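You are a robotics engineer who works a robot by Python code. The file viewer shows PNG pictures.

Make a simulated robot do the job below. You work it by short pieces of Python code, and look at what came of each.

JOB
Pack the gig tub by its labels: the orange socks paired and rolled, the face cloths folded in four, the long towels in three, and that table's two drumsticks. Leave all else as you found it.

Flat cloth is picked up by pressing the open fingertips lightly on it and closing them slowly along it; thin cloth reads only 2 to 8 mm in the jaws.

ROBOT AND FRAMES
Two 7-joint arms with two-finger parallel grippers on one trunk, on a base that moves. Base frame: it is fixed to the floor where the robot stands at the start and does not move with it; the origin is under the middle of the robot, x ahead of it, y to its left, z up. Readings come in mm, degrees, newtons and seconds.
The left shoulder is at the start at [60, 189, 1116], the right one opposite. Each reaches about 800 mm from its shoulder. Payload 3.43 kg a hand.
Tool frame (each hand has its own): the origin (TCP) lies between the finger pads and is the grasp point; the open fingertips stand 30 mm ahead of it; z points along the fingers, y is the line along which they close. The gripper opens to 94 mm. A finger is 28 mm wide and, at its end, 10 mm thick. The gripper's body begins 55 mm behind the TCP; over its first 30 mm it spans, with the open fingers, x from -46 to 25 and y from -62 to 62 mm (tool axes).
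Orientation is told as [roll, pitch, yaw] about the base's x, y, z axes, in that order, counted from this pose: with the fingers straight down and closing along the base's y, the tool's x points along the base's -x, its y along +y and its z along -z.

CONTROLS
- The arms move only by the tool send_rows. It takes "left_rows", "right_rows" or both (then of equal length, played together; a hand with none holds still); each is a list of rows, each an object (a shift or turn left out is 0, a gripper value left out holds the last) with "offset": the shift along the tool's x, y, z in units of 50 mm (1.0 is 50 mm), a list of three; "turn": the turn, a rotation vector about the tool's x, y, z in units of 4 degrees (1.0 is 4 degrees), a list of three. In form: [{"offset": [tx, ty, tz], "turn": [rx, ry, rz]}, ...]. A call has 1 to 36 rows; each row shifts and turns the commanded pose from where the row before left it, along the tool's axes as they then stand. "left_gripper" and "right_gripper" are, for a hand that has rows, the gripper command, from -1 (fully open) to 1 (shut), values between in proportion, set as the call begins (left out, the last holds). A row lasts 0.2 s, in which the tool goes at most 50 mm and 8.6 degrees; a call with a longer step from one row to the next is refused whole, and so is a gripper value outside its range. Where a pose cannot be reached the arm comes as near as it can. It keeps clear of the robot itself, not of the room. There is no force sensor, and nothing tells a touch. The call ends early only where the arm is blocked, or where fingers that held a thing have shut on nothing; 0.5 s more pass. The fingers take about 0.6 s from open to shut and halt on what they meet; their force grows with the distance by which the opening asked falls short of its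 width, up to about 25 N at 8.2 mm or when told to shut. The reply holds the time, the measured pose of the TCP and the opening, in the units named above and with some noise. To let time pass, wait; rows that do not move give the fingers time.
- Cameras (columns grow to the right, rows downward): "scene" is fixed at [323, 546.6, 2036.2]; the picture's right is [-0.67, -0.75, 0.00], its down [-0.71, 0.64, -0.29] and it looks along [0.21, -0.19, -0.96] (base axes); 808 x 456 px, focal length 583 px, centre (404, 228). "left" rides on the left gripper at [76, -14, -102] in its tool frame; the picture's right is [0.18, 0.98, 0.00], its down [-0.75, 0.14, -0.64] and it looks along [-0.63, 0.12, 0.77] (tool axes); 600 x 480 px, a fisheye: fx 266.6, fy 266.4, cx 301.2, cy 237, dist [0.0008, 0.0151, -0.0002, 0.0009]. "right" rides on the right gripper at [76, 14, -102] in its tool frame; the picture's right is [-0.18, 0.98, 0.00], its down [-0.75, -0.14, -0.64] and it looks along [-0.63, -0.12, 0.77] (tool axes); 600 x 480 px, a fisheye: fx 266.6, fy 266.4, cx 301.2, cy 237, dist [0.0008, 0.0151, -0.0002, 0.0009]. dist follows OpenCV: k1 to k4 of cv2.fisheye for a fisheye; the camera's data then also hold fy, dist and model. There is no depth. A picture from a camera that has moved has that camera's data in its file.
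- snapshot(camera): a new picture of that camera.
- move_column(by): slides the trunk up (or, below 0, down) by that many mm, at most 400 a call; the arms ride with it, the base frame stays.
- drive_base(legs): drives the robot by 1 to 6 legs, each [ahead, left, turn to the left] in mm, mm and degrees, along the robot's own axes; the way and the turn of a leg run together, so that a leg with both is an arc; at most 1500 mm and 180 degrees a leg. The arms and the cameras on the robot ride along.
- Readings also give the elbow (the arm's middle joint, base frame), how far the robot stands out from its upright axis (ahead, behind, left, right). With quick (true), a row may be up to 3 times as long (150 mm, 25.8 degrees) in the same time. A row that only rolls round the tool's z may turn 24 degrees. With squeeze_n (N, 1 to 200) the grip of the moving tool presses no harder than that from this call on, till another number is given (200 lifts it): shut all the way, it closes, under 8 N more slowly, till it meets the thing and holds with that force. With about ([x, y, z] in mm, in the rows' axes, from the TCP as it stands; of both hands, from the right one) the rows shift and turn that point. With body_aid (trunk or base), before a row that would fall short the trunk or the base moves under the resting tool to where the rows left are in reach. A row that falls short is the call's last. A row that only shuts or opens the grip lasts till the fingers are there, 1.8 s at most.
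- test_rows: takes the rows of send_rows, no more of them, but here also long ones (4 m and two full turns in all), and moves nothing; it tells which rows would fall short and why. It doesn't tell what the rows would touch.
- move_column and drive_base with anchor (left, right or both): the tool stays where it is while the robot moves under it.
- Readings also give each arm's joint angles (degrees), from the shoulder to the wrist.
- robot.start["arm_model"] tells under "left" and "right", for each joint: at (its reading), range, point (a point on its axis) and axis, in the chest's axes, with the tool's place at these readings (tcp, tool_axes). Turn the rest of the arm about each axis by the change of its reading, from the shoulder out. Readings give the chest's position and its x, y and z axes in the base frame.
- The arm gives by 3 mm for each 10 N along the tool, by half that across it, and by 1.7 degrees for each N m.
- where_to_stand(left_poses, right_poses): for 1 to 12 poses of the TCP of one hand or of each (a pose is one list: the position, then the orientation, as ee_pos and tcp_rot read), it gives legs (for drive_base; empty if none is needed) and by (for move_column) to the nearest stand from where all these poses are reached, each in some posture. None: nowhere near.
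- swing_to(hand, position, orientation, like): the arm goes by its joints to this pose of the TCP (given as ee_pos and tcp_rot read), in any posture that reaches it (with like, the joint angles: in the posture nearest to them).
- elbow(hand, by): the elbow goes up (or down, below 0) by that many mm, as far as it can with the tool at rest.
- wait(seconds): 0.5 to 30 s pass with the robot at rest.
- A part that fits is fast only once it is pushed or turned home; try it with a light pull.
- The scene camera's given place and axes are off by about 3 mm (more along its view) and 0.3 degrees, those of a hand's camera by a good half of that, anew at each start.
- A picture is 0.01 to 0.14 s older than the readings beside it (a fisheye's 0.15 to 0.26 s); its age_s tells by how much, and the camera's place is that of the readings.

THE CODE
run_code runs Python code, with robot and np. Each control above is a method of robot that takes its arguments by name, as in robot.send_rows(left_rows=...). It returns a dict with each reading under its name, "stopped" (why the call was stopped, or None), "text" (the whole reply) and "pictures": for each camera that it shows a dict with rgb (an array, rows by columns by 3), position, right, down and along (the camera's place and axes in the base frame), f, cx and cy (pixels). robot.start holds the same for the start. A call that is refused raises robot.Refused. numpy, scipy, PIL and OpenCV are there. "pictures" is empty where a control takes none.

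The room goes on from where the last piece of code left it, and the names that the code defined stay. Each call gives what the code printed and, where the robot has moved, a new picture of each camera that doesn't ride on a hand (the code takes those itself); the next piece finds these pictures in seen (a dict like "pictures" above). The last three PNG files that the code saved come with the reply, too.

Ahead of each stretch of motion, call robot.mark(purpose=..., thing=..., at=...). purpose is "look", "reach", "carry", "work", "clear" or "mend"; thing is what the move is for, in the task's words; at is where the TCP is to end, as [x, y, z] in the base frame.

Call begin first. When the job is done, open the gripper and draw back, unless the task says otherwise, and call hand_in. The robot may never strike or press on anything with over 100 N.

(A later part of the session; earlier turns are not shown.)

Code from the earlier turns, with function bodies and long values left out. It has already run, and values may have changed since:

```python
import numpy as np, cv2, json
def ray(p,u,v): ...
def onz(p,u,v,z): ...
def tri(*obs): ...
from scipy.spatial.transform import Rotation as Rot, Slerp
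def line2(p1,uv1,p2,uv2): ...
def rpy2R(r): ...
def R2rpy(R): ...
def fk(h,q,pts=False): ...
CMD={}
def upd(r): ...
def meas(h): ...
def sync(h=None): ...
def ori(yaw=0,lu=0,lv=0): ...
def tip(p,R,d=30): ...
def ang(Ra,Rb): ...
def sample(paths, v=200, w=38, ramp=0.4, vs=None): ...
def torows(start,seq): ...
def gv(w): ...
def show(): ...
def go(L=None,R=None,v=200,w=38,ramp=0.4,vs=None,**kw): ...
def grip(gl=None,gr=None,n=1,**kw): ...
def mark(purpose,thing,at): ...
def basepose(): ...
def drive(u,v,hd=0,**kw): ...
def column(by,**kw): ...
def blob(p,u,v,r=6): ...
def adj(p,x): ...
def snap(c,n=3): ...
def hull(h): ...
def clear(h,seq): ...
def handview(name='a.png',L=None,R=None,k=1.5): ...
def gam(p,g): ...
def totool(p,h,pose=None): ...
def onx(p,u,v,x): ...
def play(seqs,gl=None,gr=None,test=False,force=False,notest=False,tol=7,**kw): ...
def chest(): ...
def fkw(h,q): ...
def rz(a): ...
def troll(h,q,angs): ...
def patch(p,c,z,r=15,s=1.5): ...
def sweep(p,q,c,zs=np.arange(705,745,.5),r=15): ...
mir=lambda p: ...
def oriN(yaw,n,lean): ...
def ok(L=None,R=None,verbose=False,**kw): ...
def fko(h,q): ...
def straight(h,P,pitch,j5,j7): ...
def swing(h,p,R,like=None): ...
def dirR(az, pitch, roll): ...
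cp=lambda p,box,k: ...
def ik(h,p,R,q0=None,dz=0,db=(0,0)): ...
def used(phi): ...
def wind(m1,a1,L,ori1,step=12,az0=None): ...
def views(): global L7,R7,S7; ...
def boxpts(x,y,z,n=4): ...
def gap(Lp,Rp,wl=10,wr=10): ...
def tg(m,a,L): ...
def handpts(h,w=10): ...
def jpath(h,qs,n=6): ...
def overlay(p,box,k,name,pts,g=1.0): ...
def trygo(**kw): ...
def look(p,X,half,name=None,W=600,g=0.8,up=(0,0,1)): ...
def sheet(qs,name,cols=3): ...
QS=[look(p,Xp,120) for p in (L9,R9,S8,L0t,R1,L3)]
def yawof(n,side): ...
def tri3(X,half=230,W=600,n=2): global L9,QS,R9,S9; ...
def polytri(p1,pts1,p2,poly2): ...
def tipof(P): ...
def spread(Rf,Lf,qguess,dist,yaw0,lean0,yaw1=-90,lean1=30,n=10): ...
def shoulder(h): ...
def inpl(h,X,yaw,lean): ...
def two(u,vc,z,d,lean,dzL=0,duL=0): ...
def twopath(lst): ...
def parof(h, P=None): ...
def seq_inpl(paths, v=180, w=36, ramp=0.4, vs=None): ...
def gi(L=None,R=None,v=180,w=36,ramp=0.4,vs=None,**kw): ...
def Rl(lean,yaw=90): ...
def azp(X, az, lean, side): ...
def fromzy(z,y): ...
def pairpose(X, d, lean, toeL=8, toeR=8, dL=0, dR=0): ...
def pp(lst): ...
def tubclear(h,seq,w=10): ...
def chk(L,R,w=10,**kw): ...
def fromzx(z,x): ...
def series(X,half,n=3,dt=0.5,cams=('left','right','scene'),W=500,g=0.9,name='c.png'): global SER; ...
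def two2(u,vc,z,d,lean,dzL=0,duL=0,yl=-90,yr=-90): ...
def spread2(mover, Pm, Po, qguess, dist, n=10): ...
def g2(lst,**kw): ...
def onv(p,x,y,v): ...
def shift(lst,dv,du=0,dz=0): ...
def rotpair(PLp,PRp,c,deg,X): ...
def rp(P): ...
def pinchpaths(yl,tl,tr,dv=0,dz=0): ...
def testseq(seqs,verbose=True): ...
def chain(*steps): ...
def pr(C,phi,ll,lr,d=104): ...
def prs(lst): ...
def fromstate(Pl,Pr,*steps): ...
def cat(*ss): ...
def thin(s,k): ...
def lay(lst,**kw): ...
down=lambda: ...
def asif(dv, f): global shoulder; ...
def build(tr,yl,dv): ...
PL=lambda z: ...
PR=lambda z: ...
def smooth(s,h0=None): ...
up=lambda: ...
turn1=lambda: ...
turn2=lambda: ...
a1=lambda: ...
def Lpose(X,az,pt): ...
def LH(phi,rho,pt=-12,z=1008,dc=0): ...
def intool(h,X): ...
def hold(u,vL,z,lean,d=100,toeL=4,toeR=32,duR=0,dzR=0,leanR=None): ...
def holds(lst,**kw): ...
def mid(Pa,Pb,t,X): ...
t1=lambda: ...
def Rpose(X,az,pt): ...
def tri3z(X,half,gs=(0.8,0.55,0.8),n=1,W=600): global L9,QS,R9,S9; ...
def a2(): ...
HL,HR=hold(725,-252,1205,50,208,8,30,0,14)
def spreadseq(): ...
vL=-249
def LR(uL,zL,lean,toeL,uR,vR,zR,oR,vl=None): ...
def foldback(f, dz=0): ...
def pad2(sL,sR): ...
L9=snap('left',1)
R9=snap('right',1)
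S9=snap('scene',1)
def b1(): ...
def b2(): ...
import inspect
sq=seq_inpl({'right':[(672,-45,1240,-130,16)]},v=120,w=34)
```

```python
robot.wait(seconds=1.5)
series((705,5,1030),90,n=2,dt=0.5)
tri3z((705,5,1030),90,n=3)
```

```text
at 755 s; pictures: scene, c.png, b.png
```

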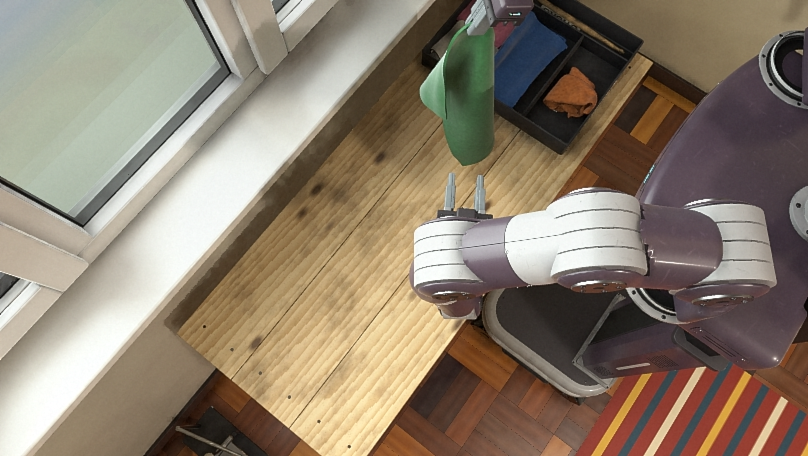

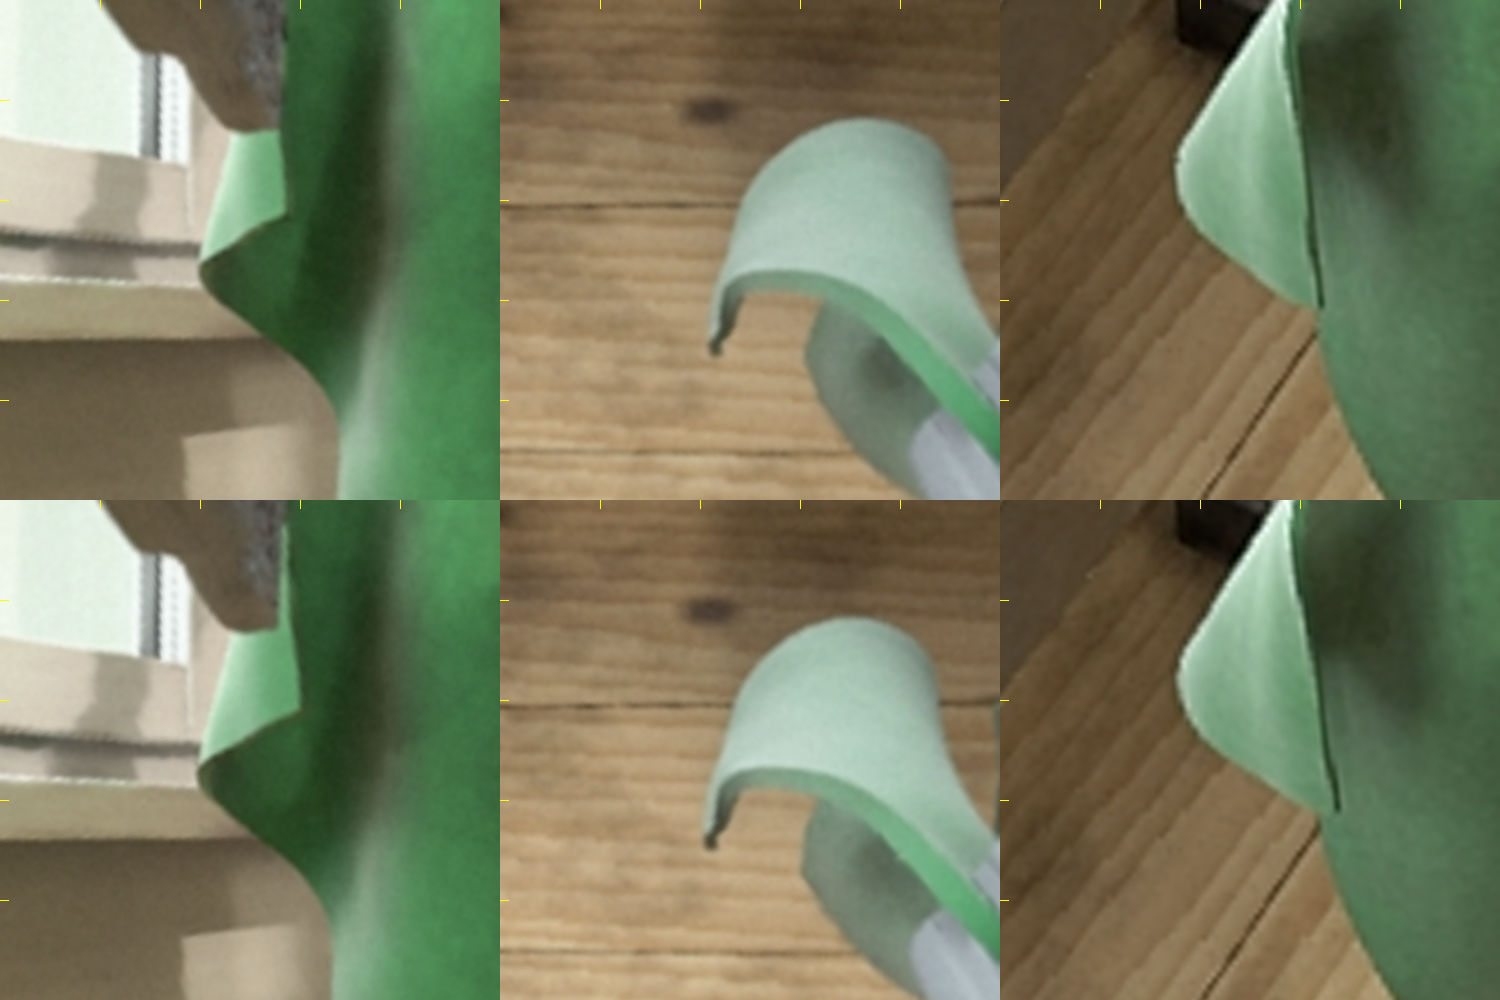

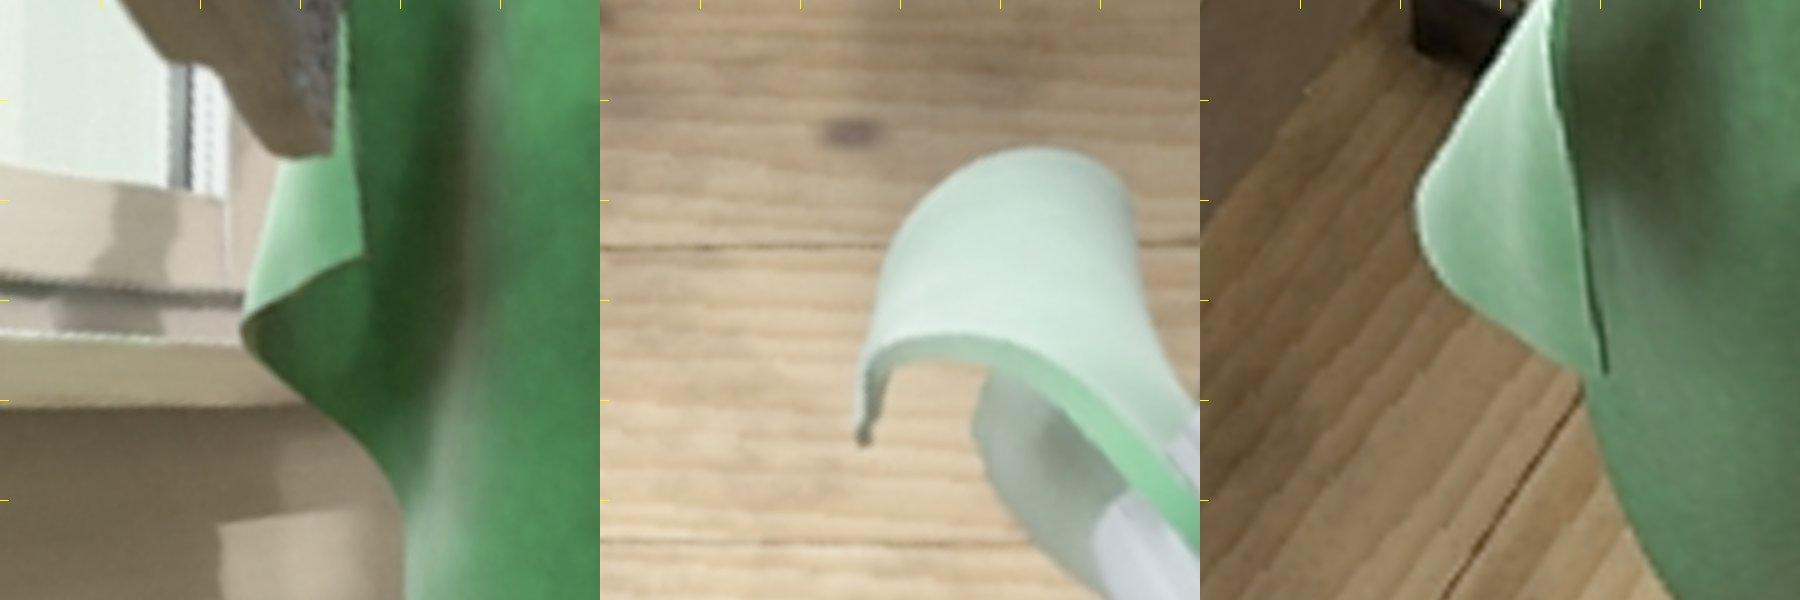

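```python
c2=tri((QS[0],363,255),(QS[1],263,443),(QS[2],406,375));print(c2)
print('bottom edge')
E=polytri(QS[0],[(335,262),(310,277),(280,296),(250,315)],QS[2],[(406,375),(370,352),(320,320),(270,292),(235,258),(218,215)])
print('top edge')
F=polytri(QS[0],[(358,200),(352,140),(348,80),(345,25)],QS[2],[(406,375),(395,310),(383,230),(372,150),(360,70),(352,0)])
print(np.linalg.norm(c2[0]-tipof(CMD['right'])))
```

```text
(array([ 663.8,   15.9, 1038.9]), [2.7, 1.0, 1.8])
bottom edge
(335, 262) (array([ 681.4,   12.8, 1038.6]), [0.1, 0.1]) [355. 342.]
(310, 277) (array([ 694.7,   10.3, 1035.7]), [0.0, 0.0]) [320. 320.]
(280, 296) (array([ 710.5,    8.1, 1031.4]), [0.0, 0.0]) [279. 297.]
(250, 315) (array([ 730.7,    2.3, 1027.2]), [0.9, 0.9]) [235. 258.]
top edge
(358, 200) (array([ 660.7,   22. , 1052.3]), [1.8, 1.8]) [406. 375.]
(352, 140) (array([ 657. ,   28.2, 1066.4]), [1.5, 1.5]) [406. 375.]
(348, 80) (array([ 653.3,   34. , 1079.8]), [0.9, 0.9]) [406. 375.]
(345, 25) (array([ 650. ,   39. , 1091.7]), [0.3, 0.3]) [406. 375.]
210.27900513365563
at 755 s; pictures: none, as the robot has not moved
```

```python
F=polytri(QS[2],[(395,310),(383,230),(372,150),(360,70),(352,0)],QS[1],[(263,443),(270,410),(278,375),(300,352),(350,343),(400,350),(450,385),(520,450),(600,530)])
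for az in (-15,-25,-32):
    P0=Lpose((0,0,0),az,-9);Rm=P0[1]
    tcp=c2[0]-Rm@np.array([8,0,4.])
    Xs=tcp+Rm[:,2]*30-Rm[:,2]*60
    Ps=Lpose(Xs,az,-9)
    print(az,Xs.round(),ok(L=[Ps,(tcp,Rm)],verbose=True))
    print([((x-tcp)@Rm).round() for x in list(E)+list(F)])
```

```text
(395, 310) (array([ 668.6,   12.2, 1069.8]), [0.0, 0.0]) [265. 433.]
(383, 230) (array([ 675.6,    8.5, 1104.4]), [0.0, 0.0]) [269. 416.]
(372, 150) (array([ 681.9,    4.9, 1137.4]), [0.0, 0.0]) [273. 397.]
(360, 70) (array([6.8890e+02, 5.0000e-01, 1.1668e+03]), [0.0, 0.0]) [285. 368.]
(352, 0) (array([ 692.8,   -3.1, 1193.1]), [0.9, 0.9]) [299. 353.]
-15 [ 633.   24. 1052.] True
[array([ 6.,  2., 22.]), array([ 6.,  3., 35.]), array([ 8.,  5., 52.]), array([ 9.,  4., 73.]), array([-23.,  -2.,   5.]), array([-59.,  -4.,   7.]), array([-92.,  -6.,   9.]), array([-123.,   -8.,   12.]), array([-149.,  -11.,   12.])]
-25 [ 634.   30. 1052.] True
[array([ 6.,  5., 21.]), array([ 6.,  8., 34.]), array([ 8., 13., 50.]), array([ 9., 16., 71.]), array([-23.,  -1.,   5.]), array([-59.,  -2.,   7.]), array([-93.,  -2.,   9.]), array([-123.,   -3.,   13.]), array([-150.,   -5.,   14.])]
-32 [ 636.   33. 1052.] True
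[array([ 6.,  7., 20.]), array([ 7., 12., 33.]), array([ 9., 18., 48.]), array([10., 24., 69.]), array([-23.,  -1.,   5.]), array([-59.,  -0.,   8.]), array([-93.,   0.,  10.]), array([-123.,    0.,   13.]), array([-150.,   -1.,   14.])]
at 755 s; pictures: scene
```

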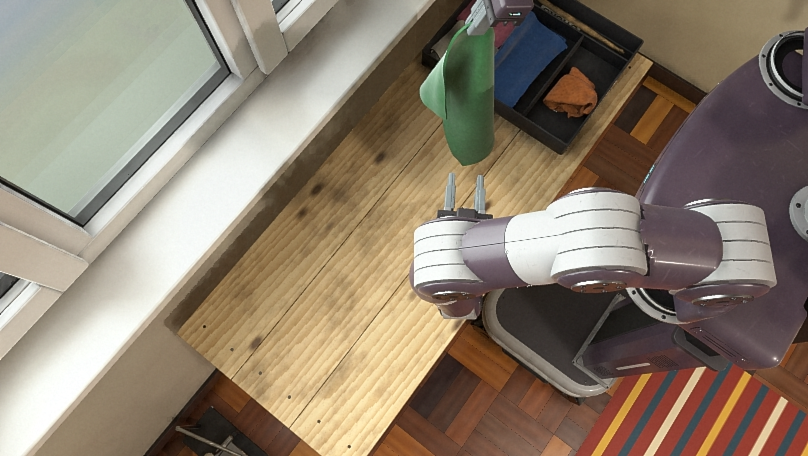

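```python
Ps=Lpose((626,37,1050),-25,-9)
mark('reach','long towels',(660,19,1045))
go(L=[Ps],v=90,w=30,gl=34);show()
tri3z((668,14,1045),70,n=2)
```

```text
left [ 597.6   48.5 1054.4] z [ 0.9  -0.42 -0.15] y [ 0.42  0.91 -0.  ] w 34.1 err [-1.6 -1.  -0.3] 0.5 q [1.0, 74.0, 44.0, 90.0, -27.0, -107.0, -12.0]
right [ 664.   -49.3 1269. ] z [ 0.25  0.11 -0.96] y [ 0.75 -0.65  0.12] w 3.0 err [-0.4 -0.9  0.2] 0.1 q [-25.0, 23.0, 22.0, 91.0, -0.0, 28.0, 155.0]
base [178. -59.] -0.1 chest z 1402.2 t 756.6
at 758 s; pictures: scene, b.png
```

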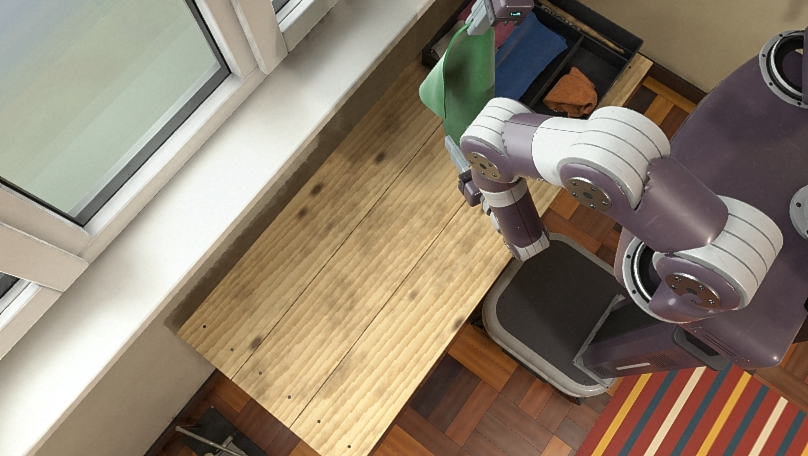

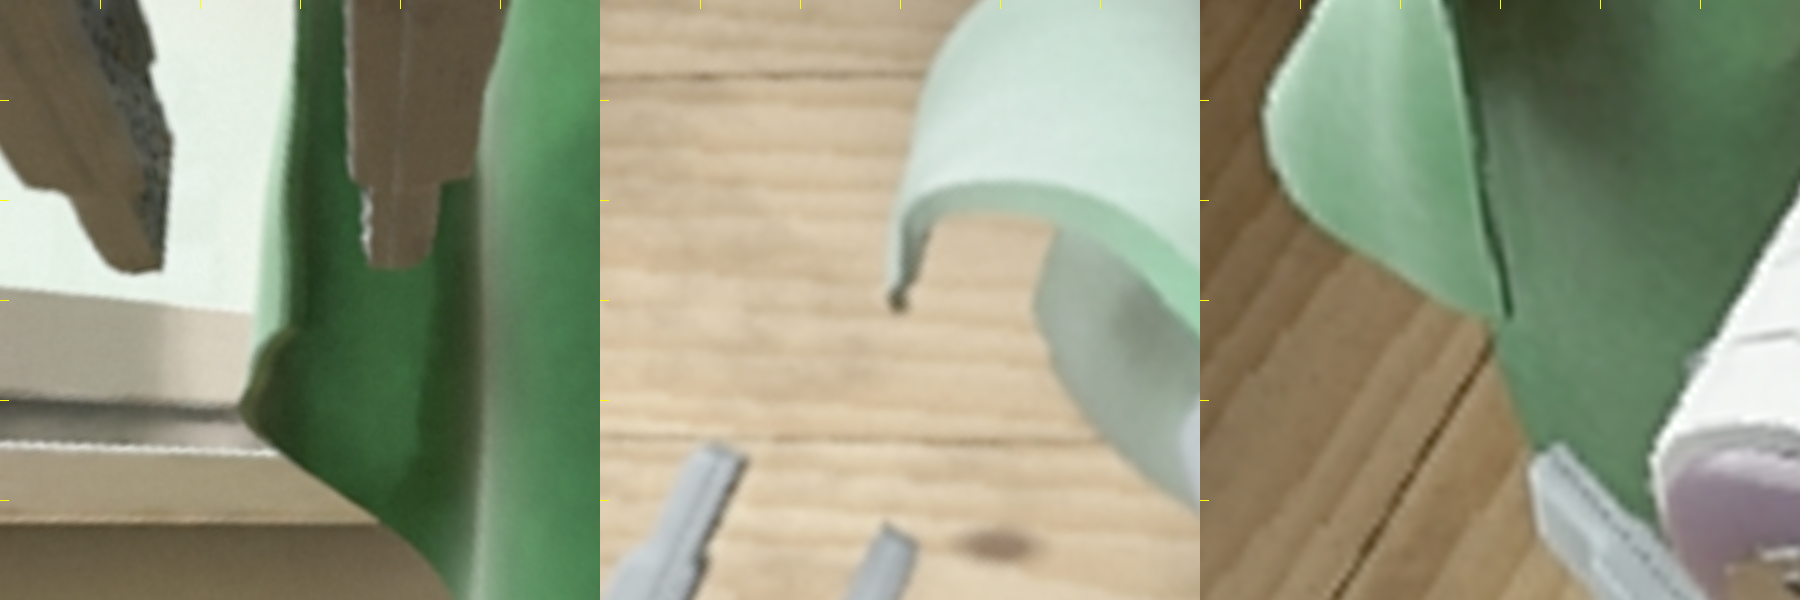

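```python
c2=tri((QS[0],292,328),(QS[1],297,308),(QS[2],309,318));print(c2,intool('left',c2[0]))
c2b=tri((QS[0],292,328),(QS[1],297,308));print(c2b,intool('left',c2b[0]))
for nm,o in (('Lf',((QS[0],160,270),(QS[1],143,457))),('Rf',((QS[0],372,266),(QS[1],286,524)))):
    x=tri(*o);print(nm,x,intool('left',x[0]))
```

```text
(array([ 665.8,   15.4, 1038.2]), [1.4, 0.3, 1.3]) [ 4.7 -1.  77.4]
(array([ 665.7,   16. , 1037.6]), [0.7, 0.7]) [ 5.3 -0.5 77.1]
Lf (array([ 628.9,   54. , 1036.8]), [1.0, 1.0]) [13.4 18.3 28.4]
Rf (array([ 613.9,   19.7, 1037.4]), [1.9, 1.9]) [ 12.8 -19.1  29.2]
at 758 s; pictures: none, as the robot has not moved
```

```python
p,Rm=CMD['left'];pm,Rmm=meas('left')
d=Rmm@(np.array([5,-0.7,77.2])-np.array([8,-1.5,4.]))
go(L=[(p+d,Rm)],v=70,ramp=0.4);show()
tri3z((672,14,1045),60,n=2)
```

```text
left [ 663.7   17.9 1046.7] z [ 0.9  -0.42 -0.15] y [ 0.42  0.91 -0.  ] w 34.1 err [-1.7 -1.4 -0. ] 0.4 q [-7.0, 76.0, 38.0, 83.0, -18.0, -97.0, -5.0]
right [ 664.1  -49.6 1269. ] z [ 0.25  0.11 -0.96] y [ 0.75 -0.65  0.12] w 3.0 err [-0.4 -1.2  0.2] 0.1 q [-25.0, 23.0, 22.0, 91.0, -0.0, 28.0, 155.0]
base [178. -59.] -0.1 chest z 1402.2 t 759.9
at 760 s; pictures: scene, b.png
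```

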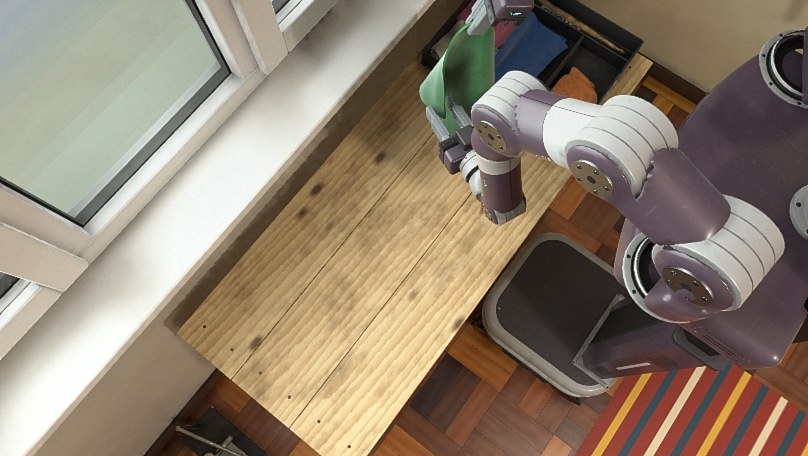

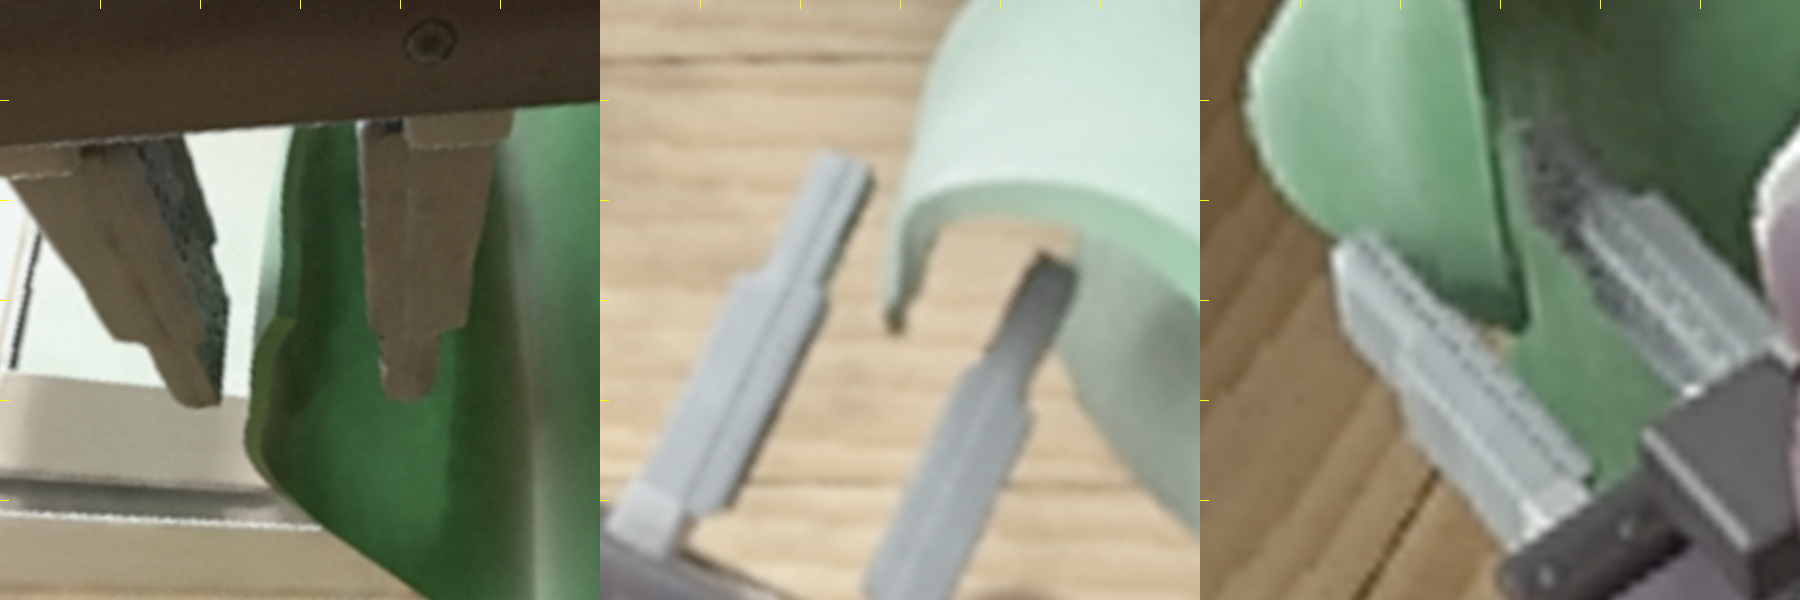

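```python
c2=tri((QS[0],282,320),(QS[1],293,332),(QS[2],324,330));print(c2,intool('left',c2[0]))
grip(gl=0,squeeze_n=25);show()
tri3z((672,10,1060),90,n=2)
print(np.linalg.norm(tipof(CMD['left'])-tipof(CMD['right'])))
```

```text
(array([ 666. ,   16.7, 1038.7]), [2.8, 1.3, 1.8]) [ 7.5 -0.1  3.8]
left [ 664.3   18.  1046.9] z [ 0.9  -0.42 -0.15] y [ 0.42  0.91 -0.  ] w 5.9 err [-1.1 -1.3  0.2] 0.5 q [-7.0, 76.0, 38.0, 83.0, -18.0, -97.0, -5.0]
right [ 664.2  -49.6 1269. ] z [ 0.25  0.11 -0.96] y [ 0.75 -0.65  0.12] w 3.0 err [-0.3 -1.2  0.2] 0.1 q [-25.0, 23.0, 22.0, 91.0, -0.0, 28.0, 155.0]
base [178. -59.] -0.1 chest z 1402.2 t 760.7
205.65208073052077
at 761 s; pictures: scene, b.png
```

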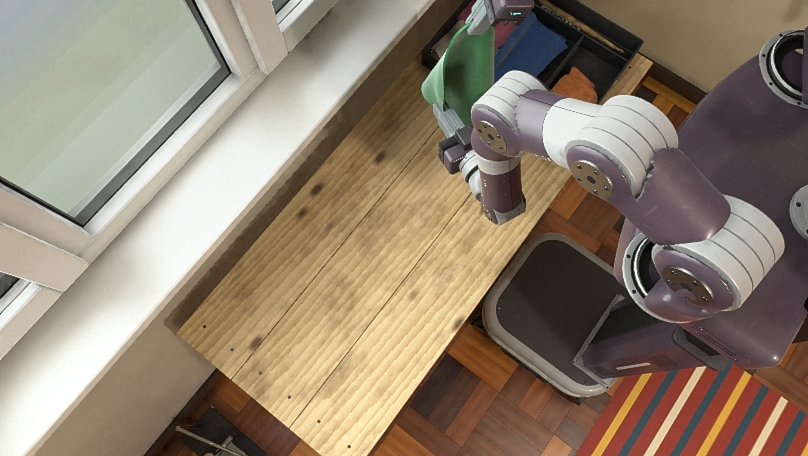

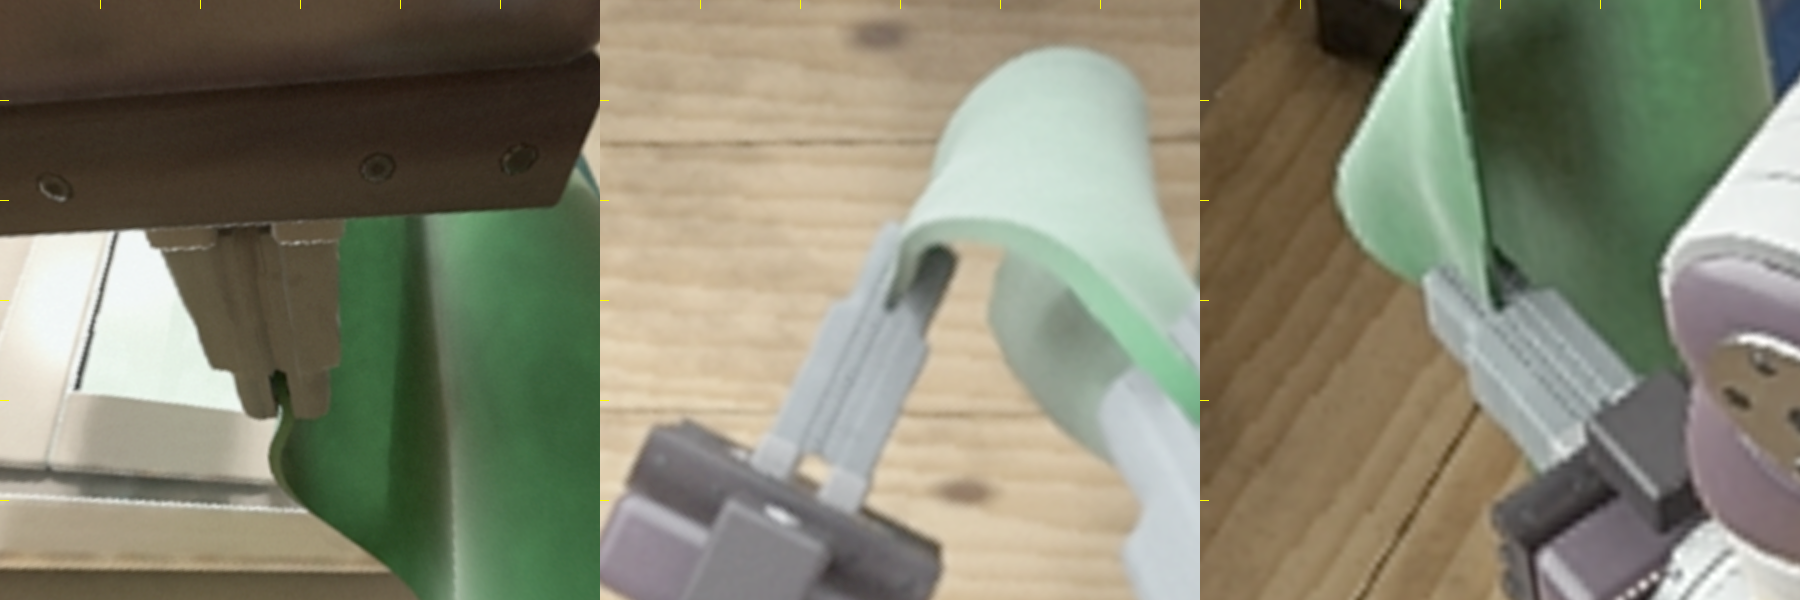

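```python
def spreadseq2(w1,w2):
    sR1=seq_inpl({'right':[w1]},v=90,w=26,ramp=0.2)['right']
    save=CMD['right'];CMD['right']=sR1[-1]
    sR2=sample({'right':[mid(sR1[-1],HR,0.5,w2),HR]},v=80,w=16,ramp=0.2)['right'];CMD['right']=save
    sR=sR1+sR2;N=len(sR)
    d0=tipof(CMD['left'])-tipof(CMD['right']);d1=tipof(HL)-tipof(HR);sl=Slerp([0,1],Rot.from_matrix([CMD['left'][1],HL[1]]))
    sL=[];om=np.arccos(d0@d1/np.linalg.norm(d0)/np.linalg.norm(d1))
    for i,b in enumerate(sR):
        t=(i+1)/N;t=t*t*(3-2*t)*0.5+0.5*t
        d=(np.sin((1-t)*om)*d0/np.linalg.norm(d0)+np.sin(t*om)*d1/np.linalg.norm(d1))/np.sin(om)
        ln=(1-t)*np.linalg.norm(d0)+t*np.linalg.norm(d1)-12*np.sin(np.pi*t)
        sL.append(tip(tipof(b)+d*ln,sl(t).as_matrix()))
    return {'left':sL,'right':sR}
HL,HR=hold(725,13,1205,50,208,8,30,0,13)
sq=spreadseq2((700,-78,1240,-70,50),(712,-138,1234))
print(testseq(sq))
print('gap',[round(gap(a,b,6,6)) for a,b in zip(sq['left'],sq['right'])])
print([tipof(a).round().tolist() for a in sq['left'][::3]])
print(max(np.linalg.norm(a[0]-b[0]) for a,b in zip(sq['left'][1:],sq['left'][:-1])),max(ang(a[1],b[1]) for a,b in zip(sq['left'][1:],sq['left'][:-1])))
print([clear(h,sq[h]) for h in sq])
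```

```text
25 1 every row is in reach
True
gap [152, 152, 151, 149, 147, 145, 144, 143, 142, 143, 144, 146, 148, 145, 138, 137, 138, 140, 141, 144, 146, 148, 151, 154, 155]
[[693.0, 11.0, 1044.0], [698.0, 25.0, 1055.0], [702.0, 43.0, 1072.0], [705.0, 62.0, 1094.0], [708.0, 80.0, 1121.0], [709.0, 91.0, 1150.0], [714.0, 67.0, 1176.0], [720.0, 39.0, 1195.0], [725.0, 13.0, 1205.0]]
12.678931900242718 4.143845291578031
[(174, 243), (249, 481)]
at 761 s; pictures: scene
```

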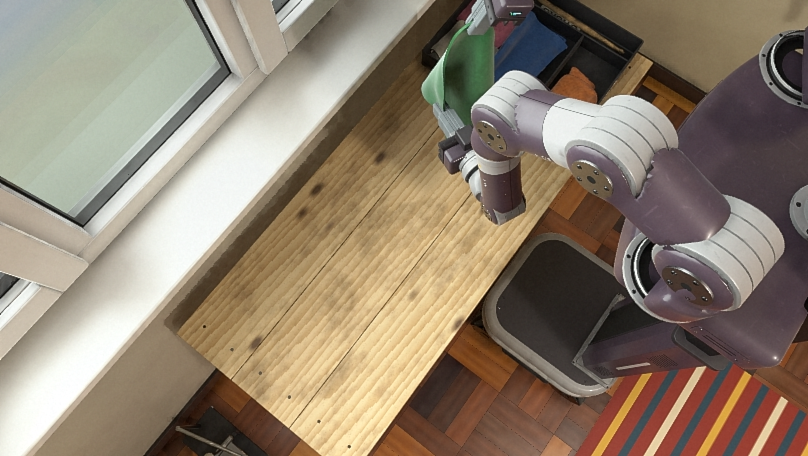

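```python
sq=spreadseq2((700,-140,1236,-75,50),(712,-170,1228))
good=testseq(sq)
print([tipof(a).round().tolist() for a in sq['left'][::3]],min(gap(a,b,6,6) for a,b in zip(sq['left'],sq['right'])))
if good:
    mark('work','long towels',HL[0])
    play(sq);show()
    robot.wait(seconds=1.0)
    tri3z((720,-90,1040),260,n=2)
```

```text
23 1 every row is in reach
[[693.0, 9.0, 1044.0], [698.0, 10.0, 1056.0], [702.0, 16.0, 1074.0], [706.0, 23.0, 1099.0], [709.0, 27.0, 1128.0], [711.0, 32.0, 1158.0], [717.0, 25.0, 1182.0], [724.0, 14.0, 1200.0]] 124
left [ 699.9   15.  1224.3] z [ 0.76 -0.14 -0.63] y [0.64 0.01 0.77] w 3.0 err [-2.3 -2.2  0.2] 0.4 q [-16.0, 28.0, 26.0, 113.0, 7.0, -37.0, -85.0]
right [ 704.3 -211.6 1235.4] z [ 0.66  0.5  -0.56] y [0.64 0.   0.77] w 3.0 err [-0.8 -1.6  0.7] 0.2 q [12.0, 21.0, 42.0, 98.0, -62.0, -45.0, 134.0]
base [178. -59.] -0.1 chest z 1401.9 t 766.3
at 770 s; pictures: scene, b.png
```

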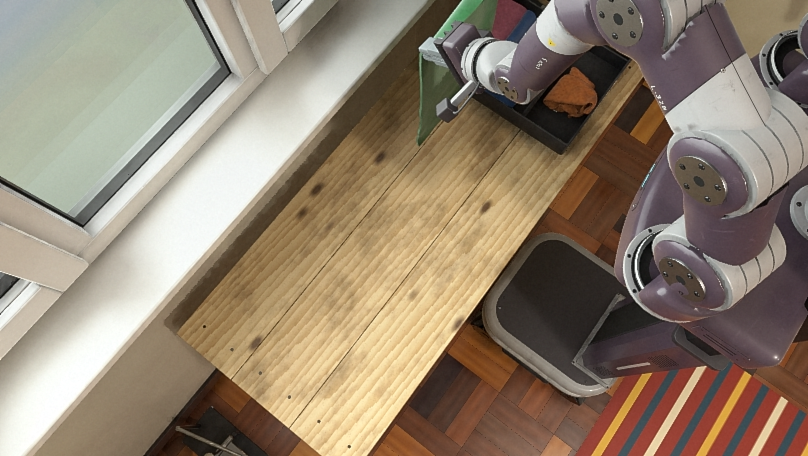

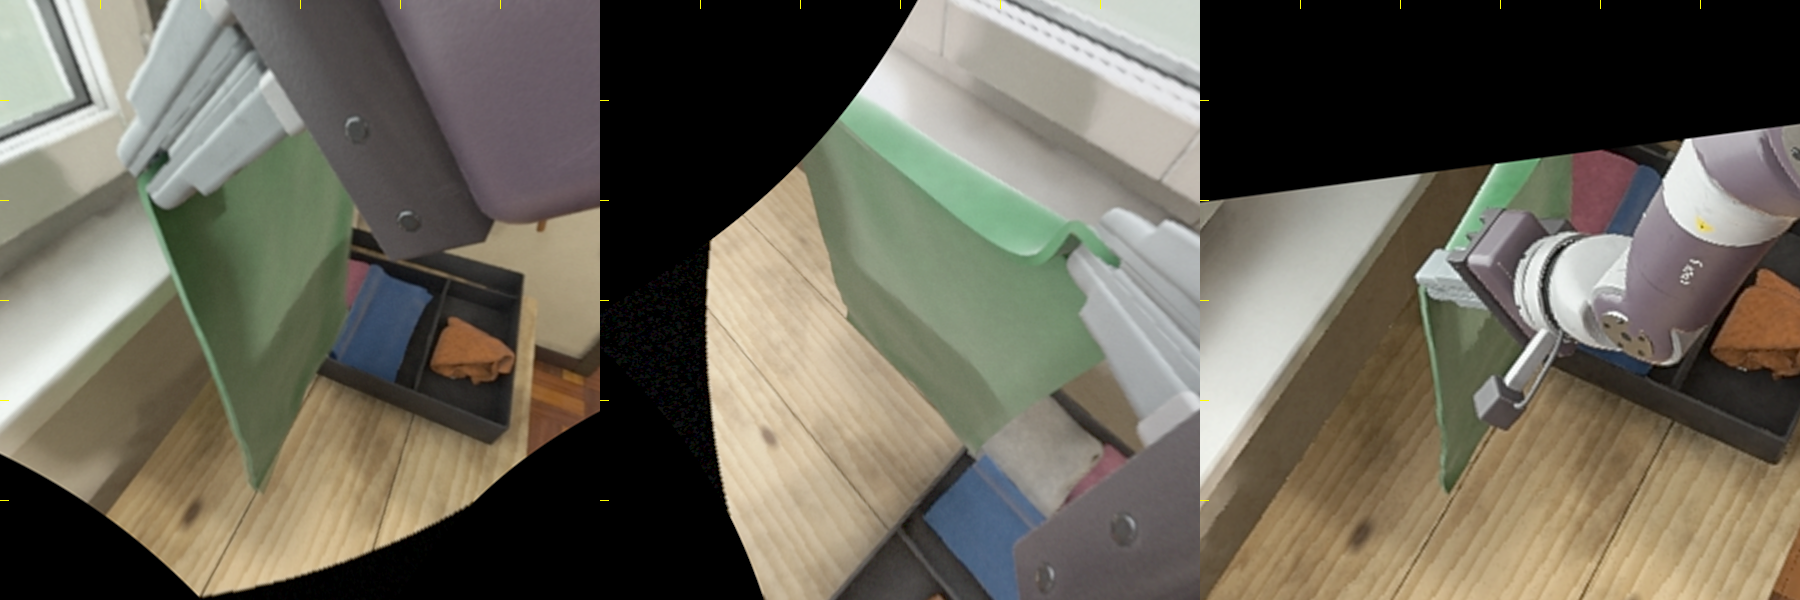

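```python
hL=tri((QS[0],258,490),(QS[1],247,314),(QS[2],248,492));print(hL)
print(onv)
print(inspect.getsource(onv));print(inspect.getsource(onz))
o,d=ray(QS[1],376,449)
for z in (850,860,870): print(z,(o+d*(z-o[2])/d[2]).round())
print(tipof(meas('left')).round(),tipof(meas('right')).round())
A=look(L9,(700,-370,745),190,W=800,g=0.7);Bq=look(R9,(700,-370,745),190,W=800,g=0.7);sheet([A,Bq],'c.png')
```

```text
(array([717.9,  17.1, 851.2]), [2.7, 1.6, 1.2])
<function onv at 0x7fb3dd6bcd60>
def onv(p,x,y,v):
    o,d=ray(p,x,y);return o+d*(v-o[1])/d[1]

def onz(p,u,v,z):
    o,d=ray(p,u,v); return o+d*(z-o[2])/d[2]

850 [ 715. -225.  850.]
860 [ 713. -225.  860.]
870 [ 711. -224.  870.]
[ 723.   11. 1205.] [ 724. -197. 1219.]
at 770 s; pictures: none, as the robot has not moved
```

View /workdir/runs/start0/c.png

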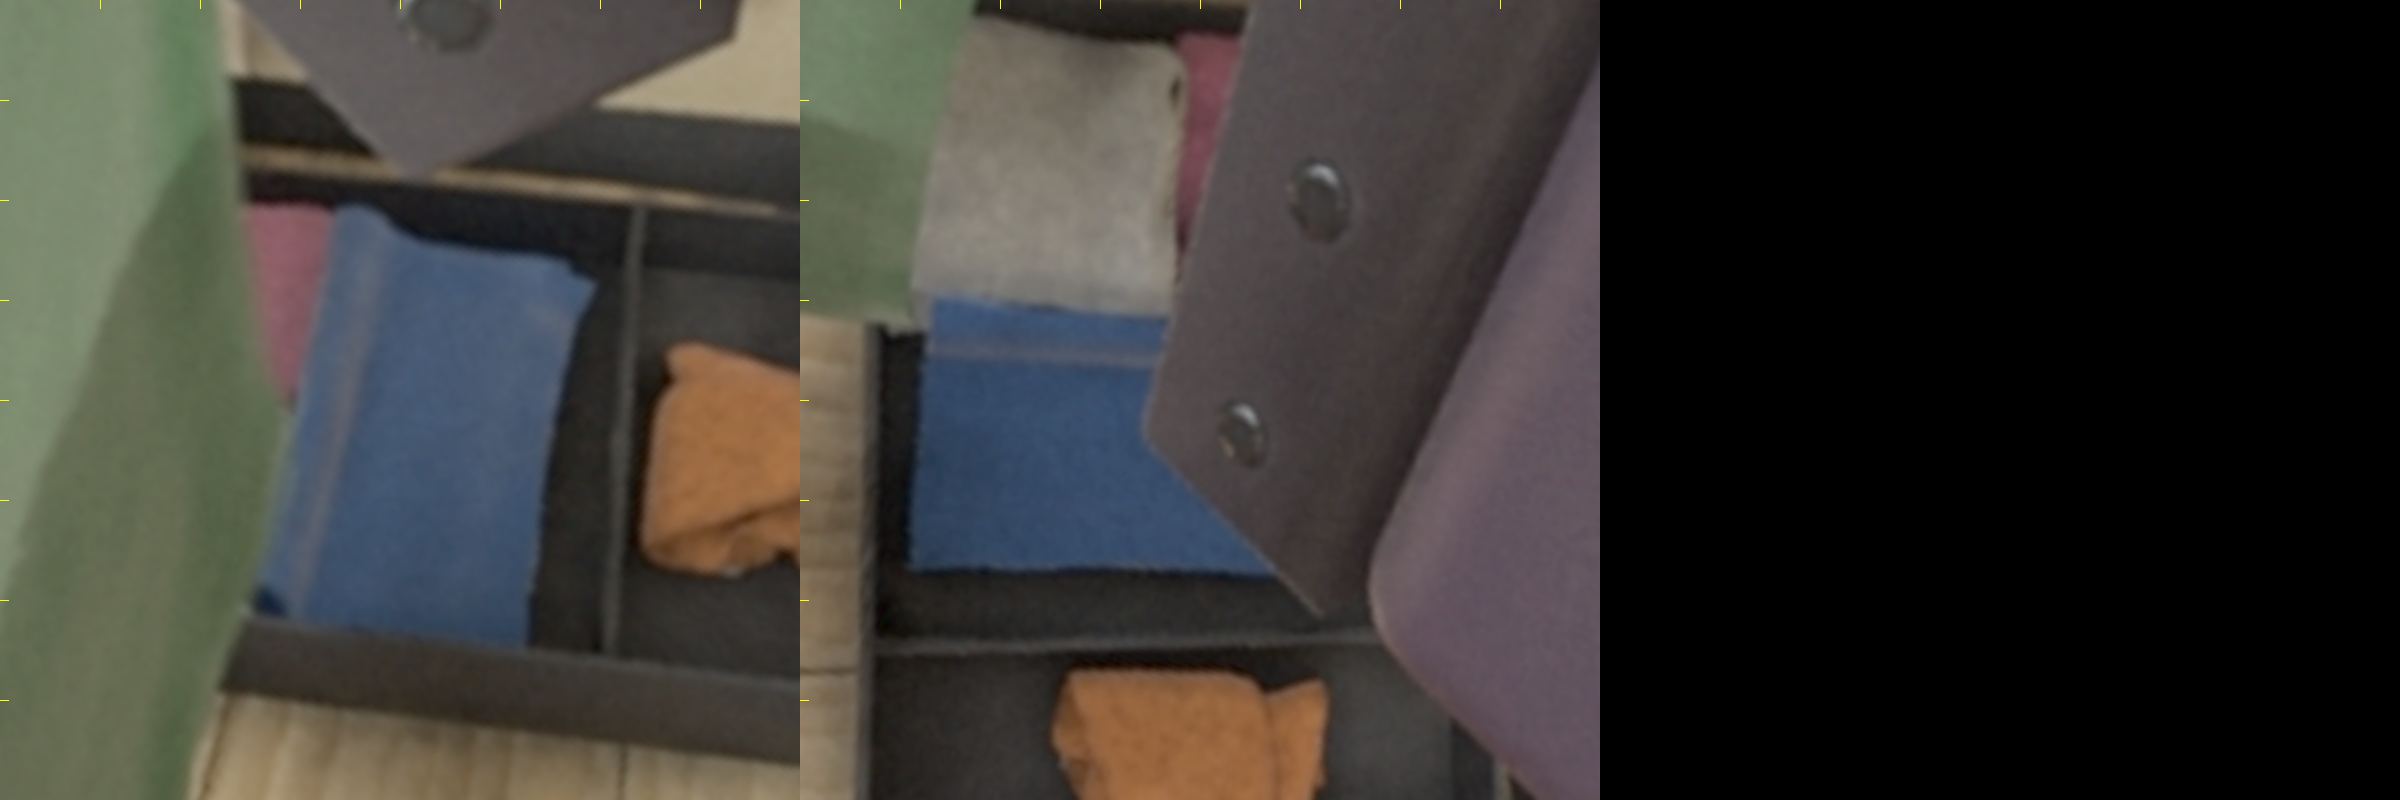

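```python
mark('carry','long towels',(702,-248,1154))
drive(176,-320)
show()
tri3z((730,-366,800),200,n=2)
```

```text
left [ 698.  -248.9 1224.4] z [ 0.76 -0.14 -0.63] y [0.64 0.   0.77] w 3.0 err [0. 0. 0.] 0.0 q [-16.0, 28.0, 26.0, 113.0, 7.0, -37.0, -85.0]
right [ 701.8 -475.  1234.9] z [ 0.66  0.5  -0.56] y [0.64 0.   0.77] w 3.0 err [0. 0. 0.] 0.0 q [12.0, 21.0, 42.0, 98.0, -62.0, -45.0, 134.0]
base [ 173. -318.] -0.3 chest z 1402.3 t 772.4
at 773 s; pictures: scene, b.png
```

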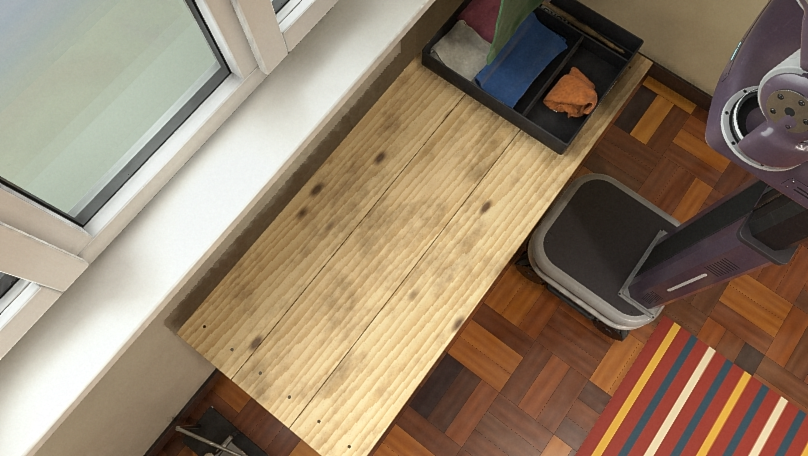

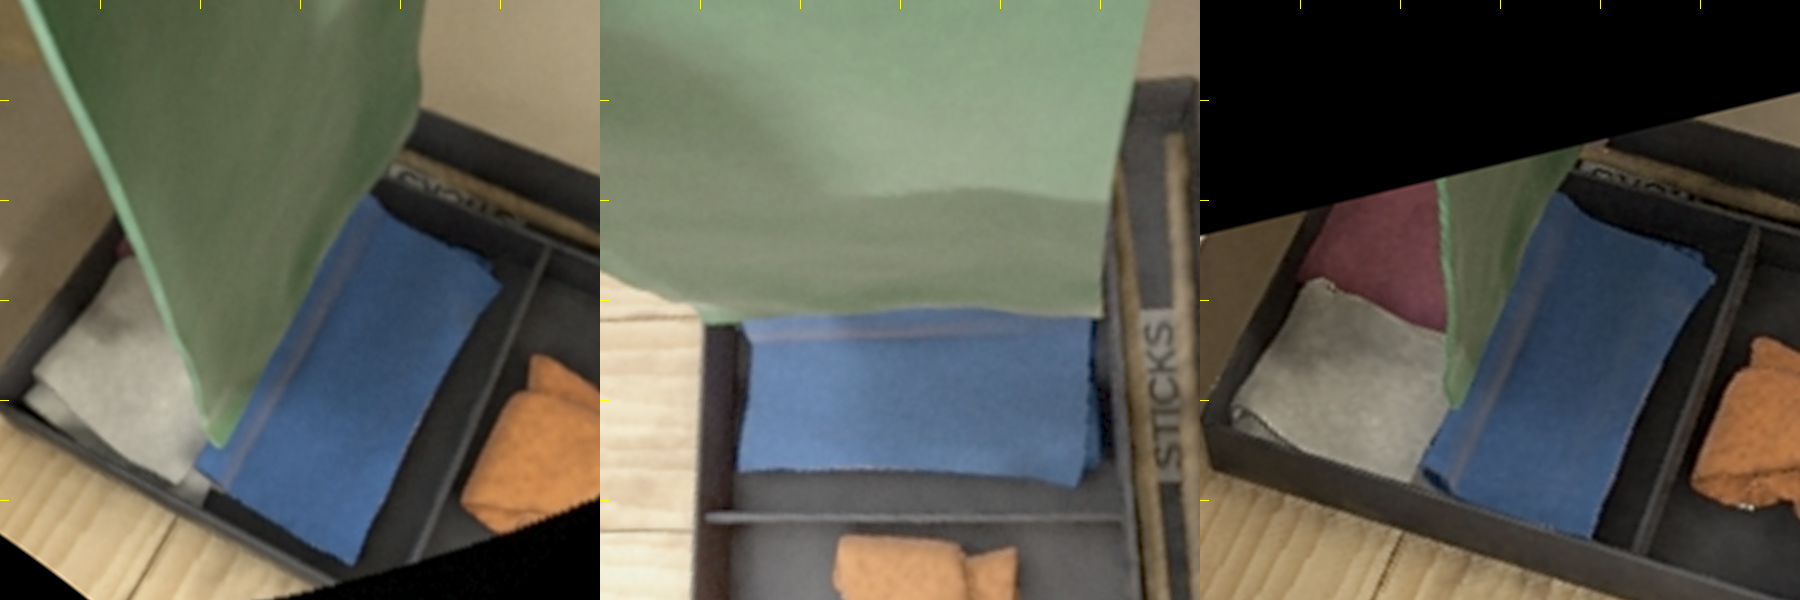

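```python
print('hemL',tri((QS[0],221,446),(QS[1],106,323),(QS[2],253,408)))
print('hemR',tri((QS[0],418,118),(QS[1],502,317)))
print('blue near L',tri((QS[0],352,565),(QS[1],138,470)))
print('blue near R',tri((QS[0],502,286),(QS[1],477,486),(QS[2],516,277)))
print('blue far L',tri((QS[0],196,466),(QS[1],143,322),(QS[2],222,468)))
print('blue far R',tri((QS[0],370,195),(QS[1],491,318),(QS[2],360,193)))
print(tipof(meas('left')).round(),tipof(meas('right')).round(),vL)
Z=[look(p,(735,-250,755),55,W=600,g=0.6) for p in (L9,R9,S9)];sheet(Z,'c.png')
```

```text
hemL (array([ 714.8, -247.5,  843.4]), [1.9, 4.5, 2.9])
hemR (array([ 705.8, -492.1,  861.8]), [3.6, 3.6])
blue near L (array([ 622.5, -237.9,  750. ]), [2.7, 2.7])
blue near R (array([ 610.8, -477.9,  737.7]), [3.7, 2.1, 2.1])
blue far L (array([ 734.7, -243. ,  769. ]), [5.8, 9.6, 3.7])
blue far R (array([ 728.6, -490.7,  762.8]), [5.6, 7.9, 4.1])
[ 721. -253. 1205.] [ 722. -460. 1218.] -249
at 773 s; pictures: c.png
```

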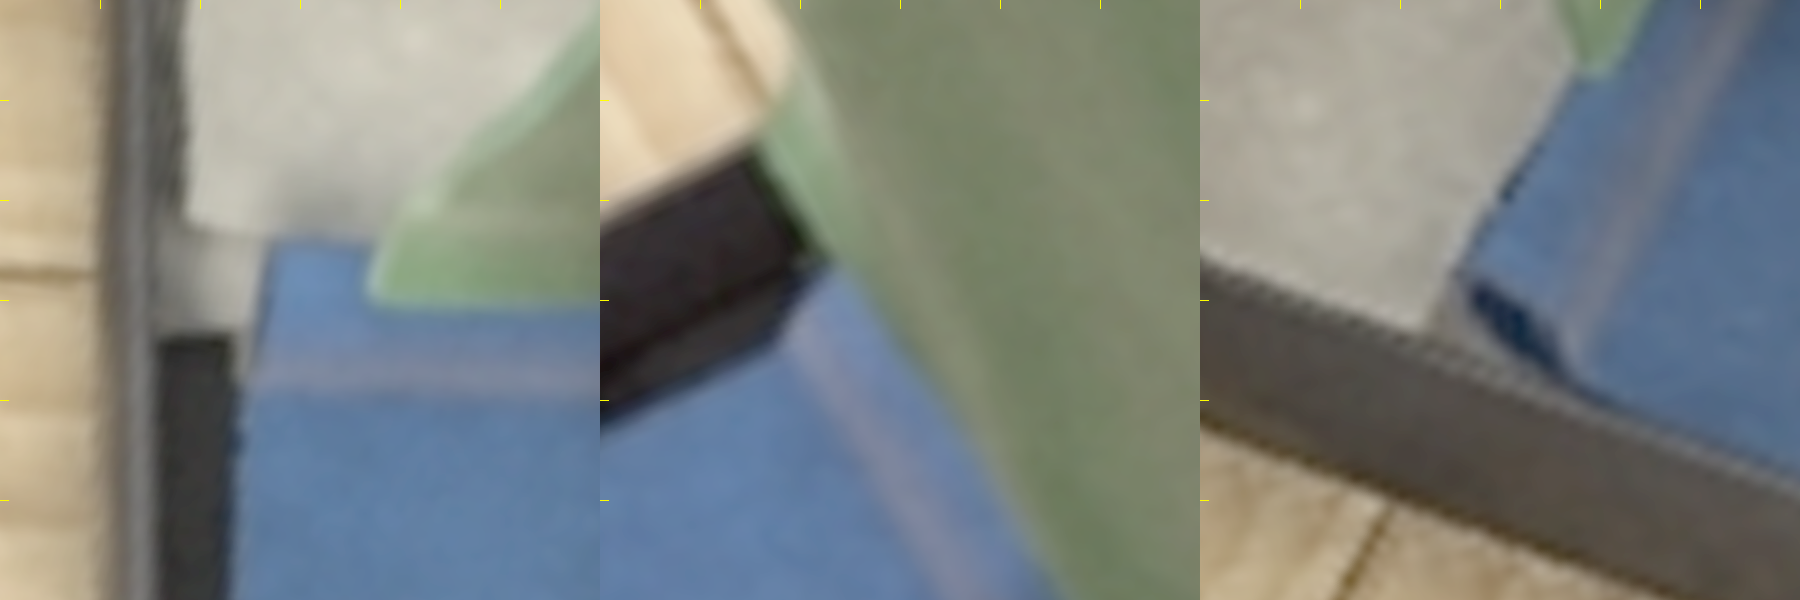

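```python
vL=-251
mark('carry','long towels',(732,-247,1146))
column(-68)
sq=holds([(755,vL,1127,50,208,8,30,0,11)],v=50,w=15)
play(sq);show()
robot.wait(seconds=1.5)
tri3z((735,-366,775),170,n=2)
Z=[look(p,(740,-250,765),55,W=600,g=0.6) for p in (L9,R9,S9)]+[look(p,(740,-485,765),55,W=600,g=0.6) for p in (L9,R9,S9)];sheet(Z,'c.png',3)
```

```text
left [ 733.  -247.1 1145.8] z [ 0.76 -0.14 -0.63] y [0.64 0.   0.77] w 3.0 err [ 0.7 -0.3 -0.3] 0.3 q [-14.0, 33.0, 24.0, 106.0, 6.0, -34.0, -85.0]
right [ 735.4 -473.9 1153.9] z [ 0.66  0.5  -0.56] y [0.64 0.   0.77] w 3.0 err [ 0.3  0.1 -0.8] 0.2 q [11.0, 28.0, 39.0, 90.0, -64.0, -43.0, 137.0]
base [ 173. -318.] -0.3 chest z 1334.3 t 777.2
at 779 s; pictures: scene, b.png, c.png
```

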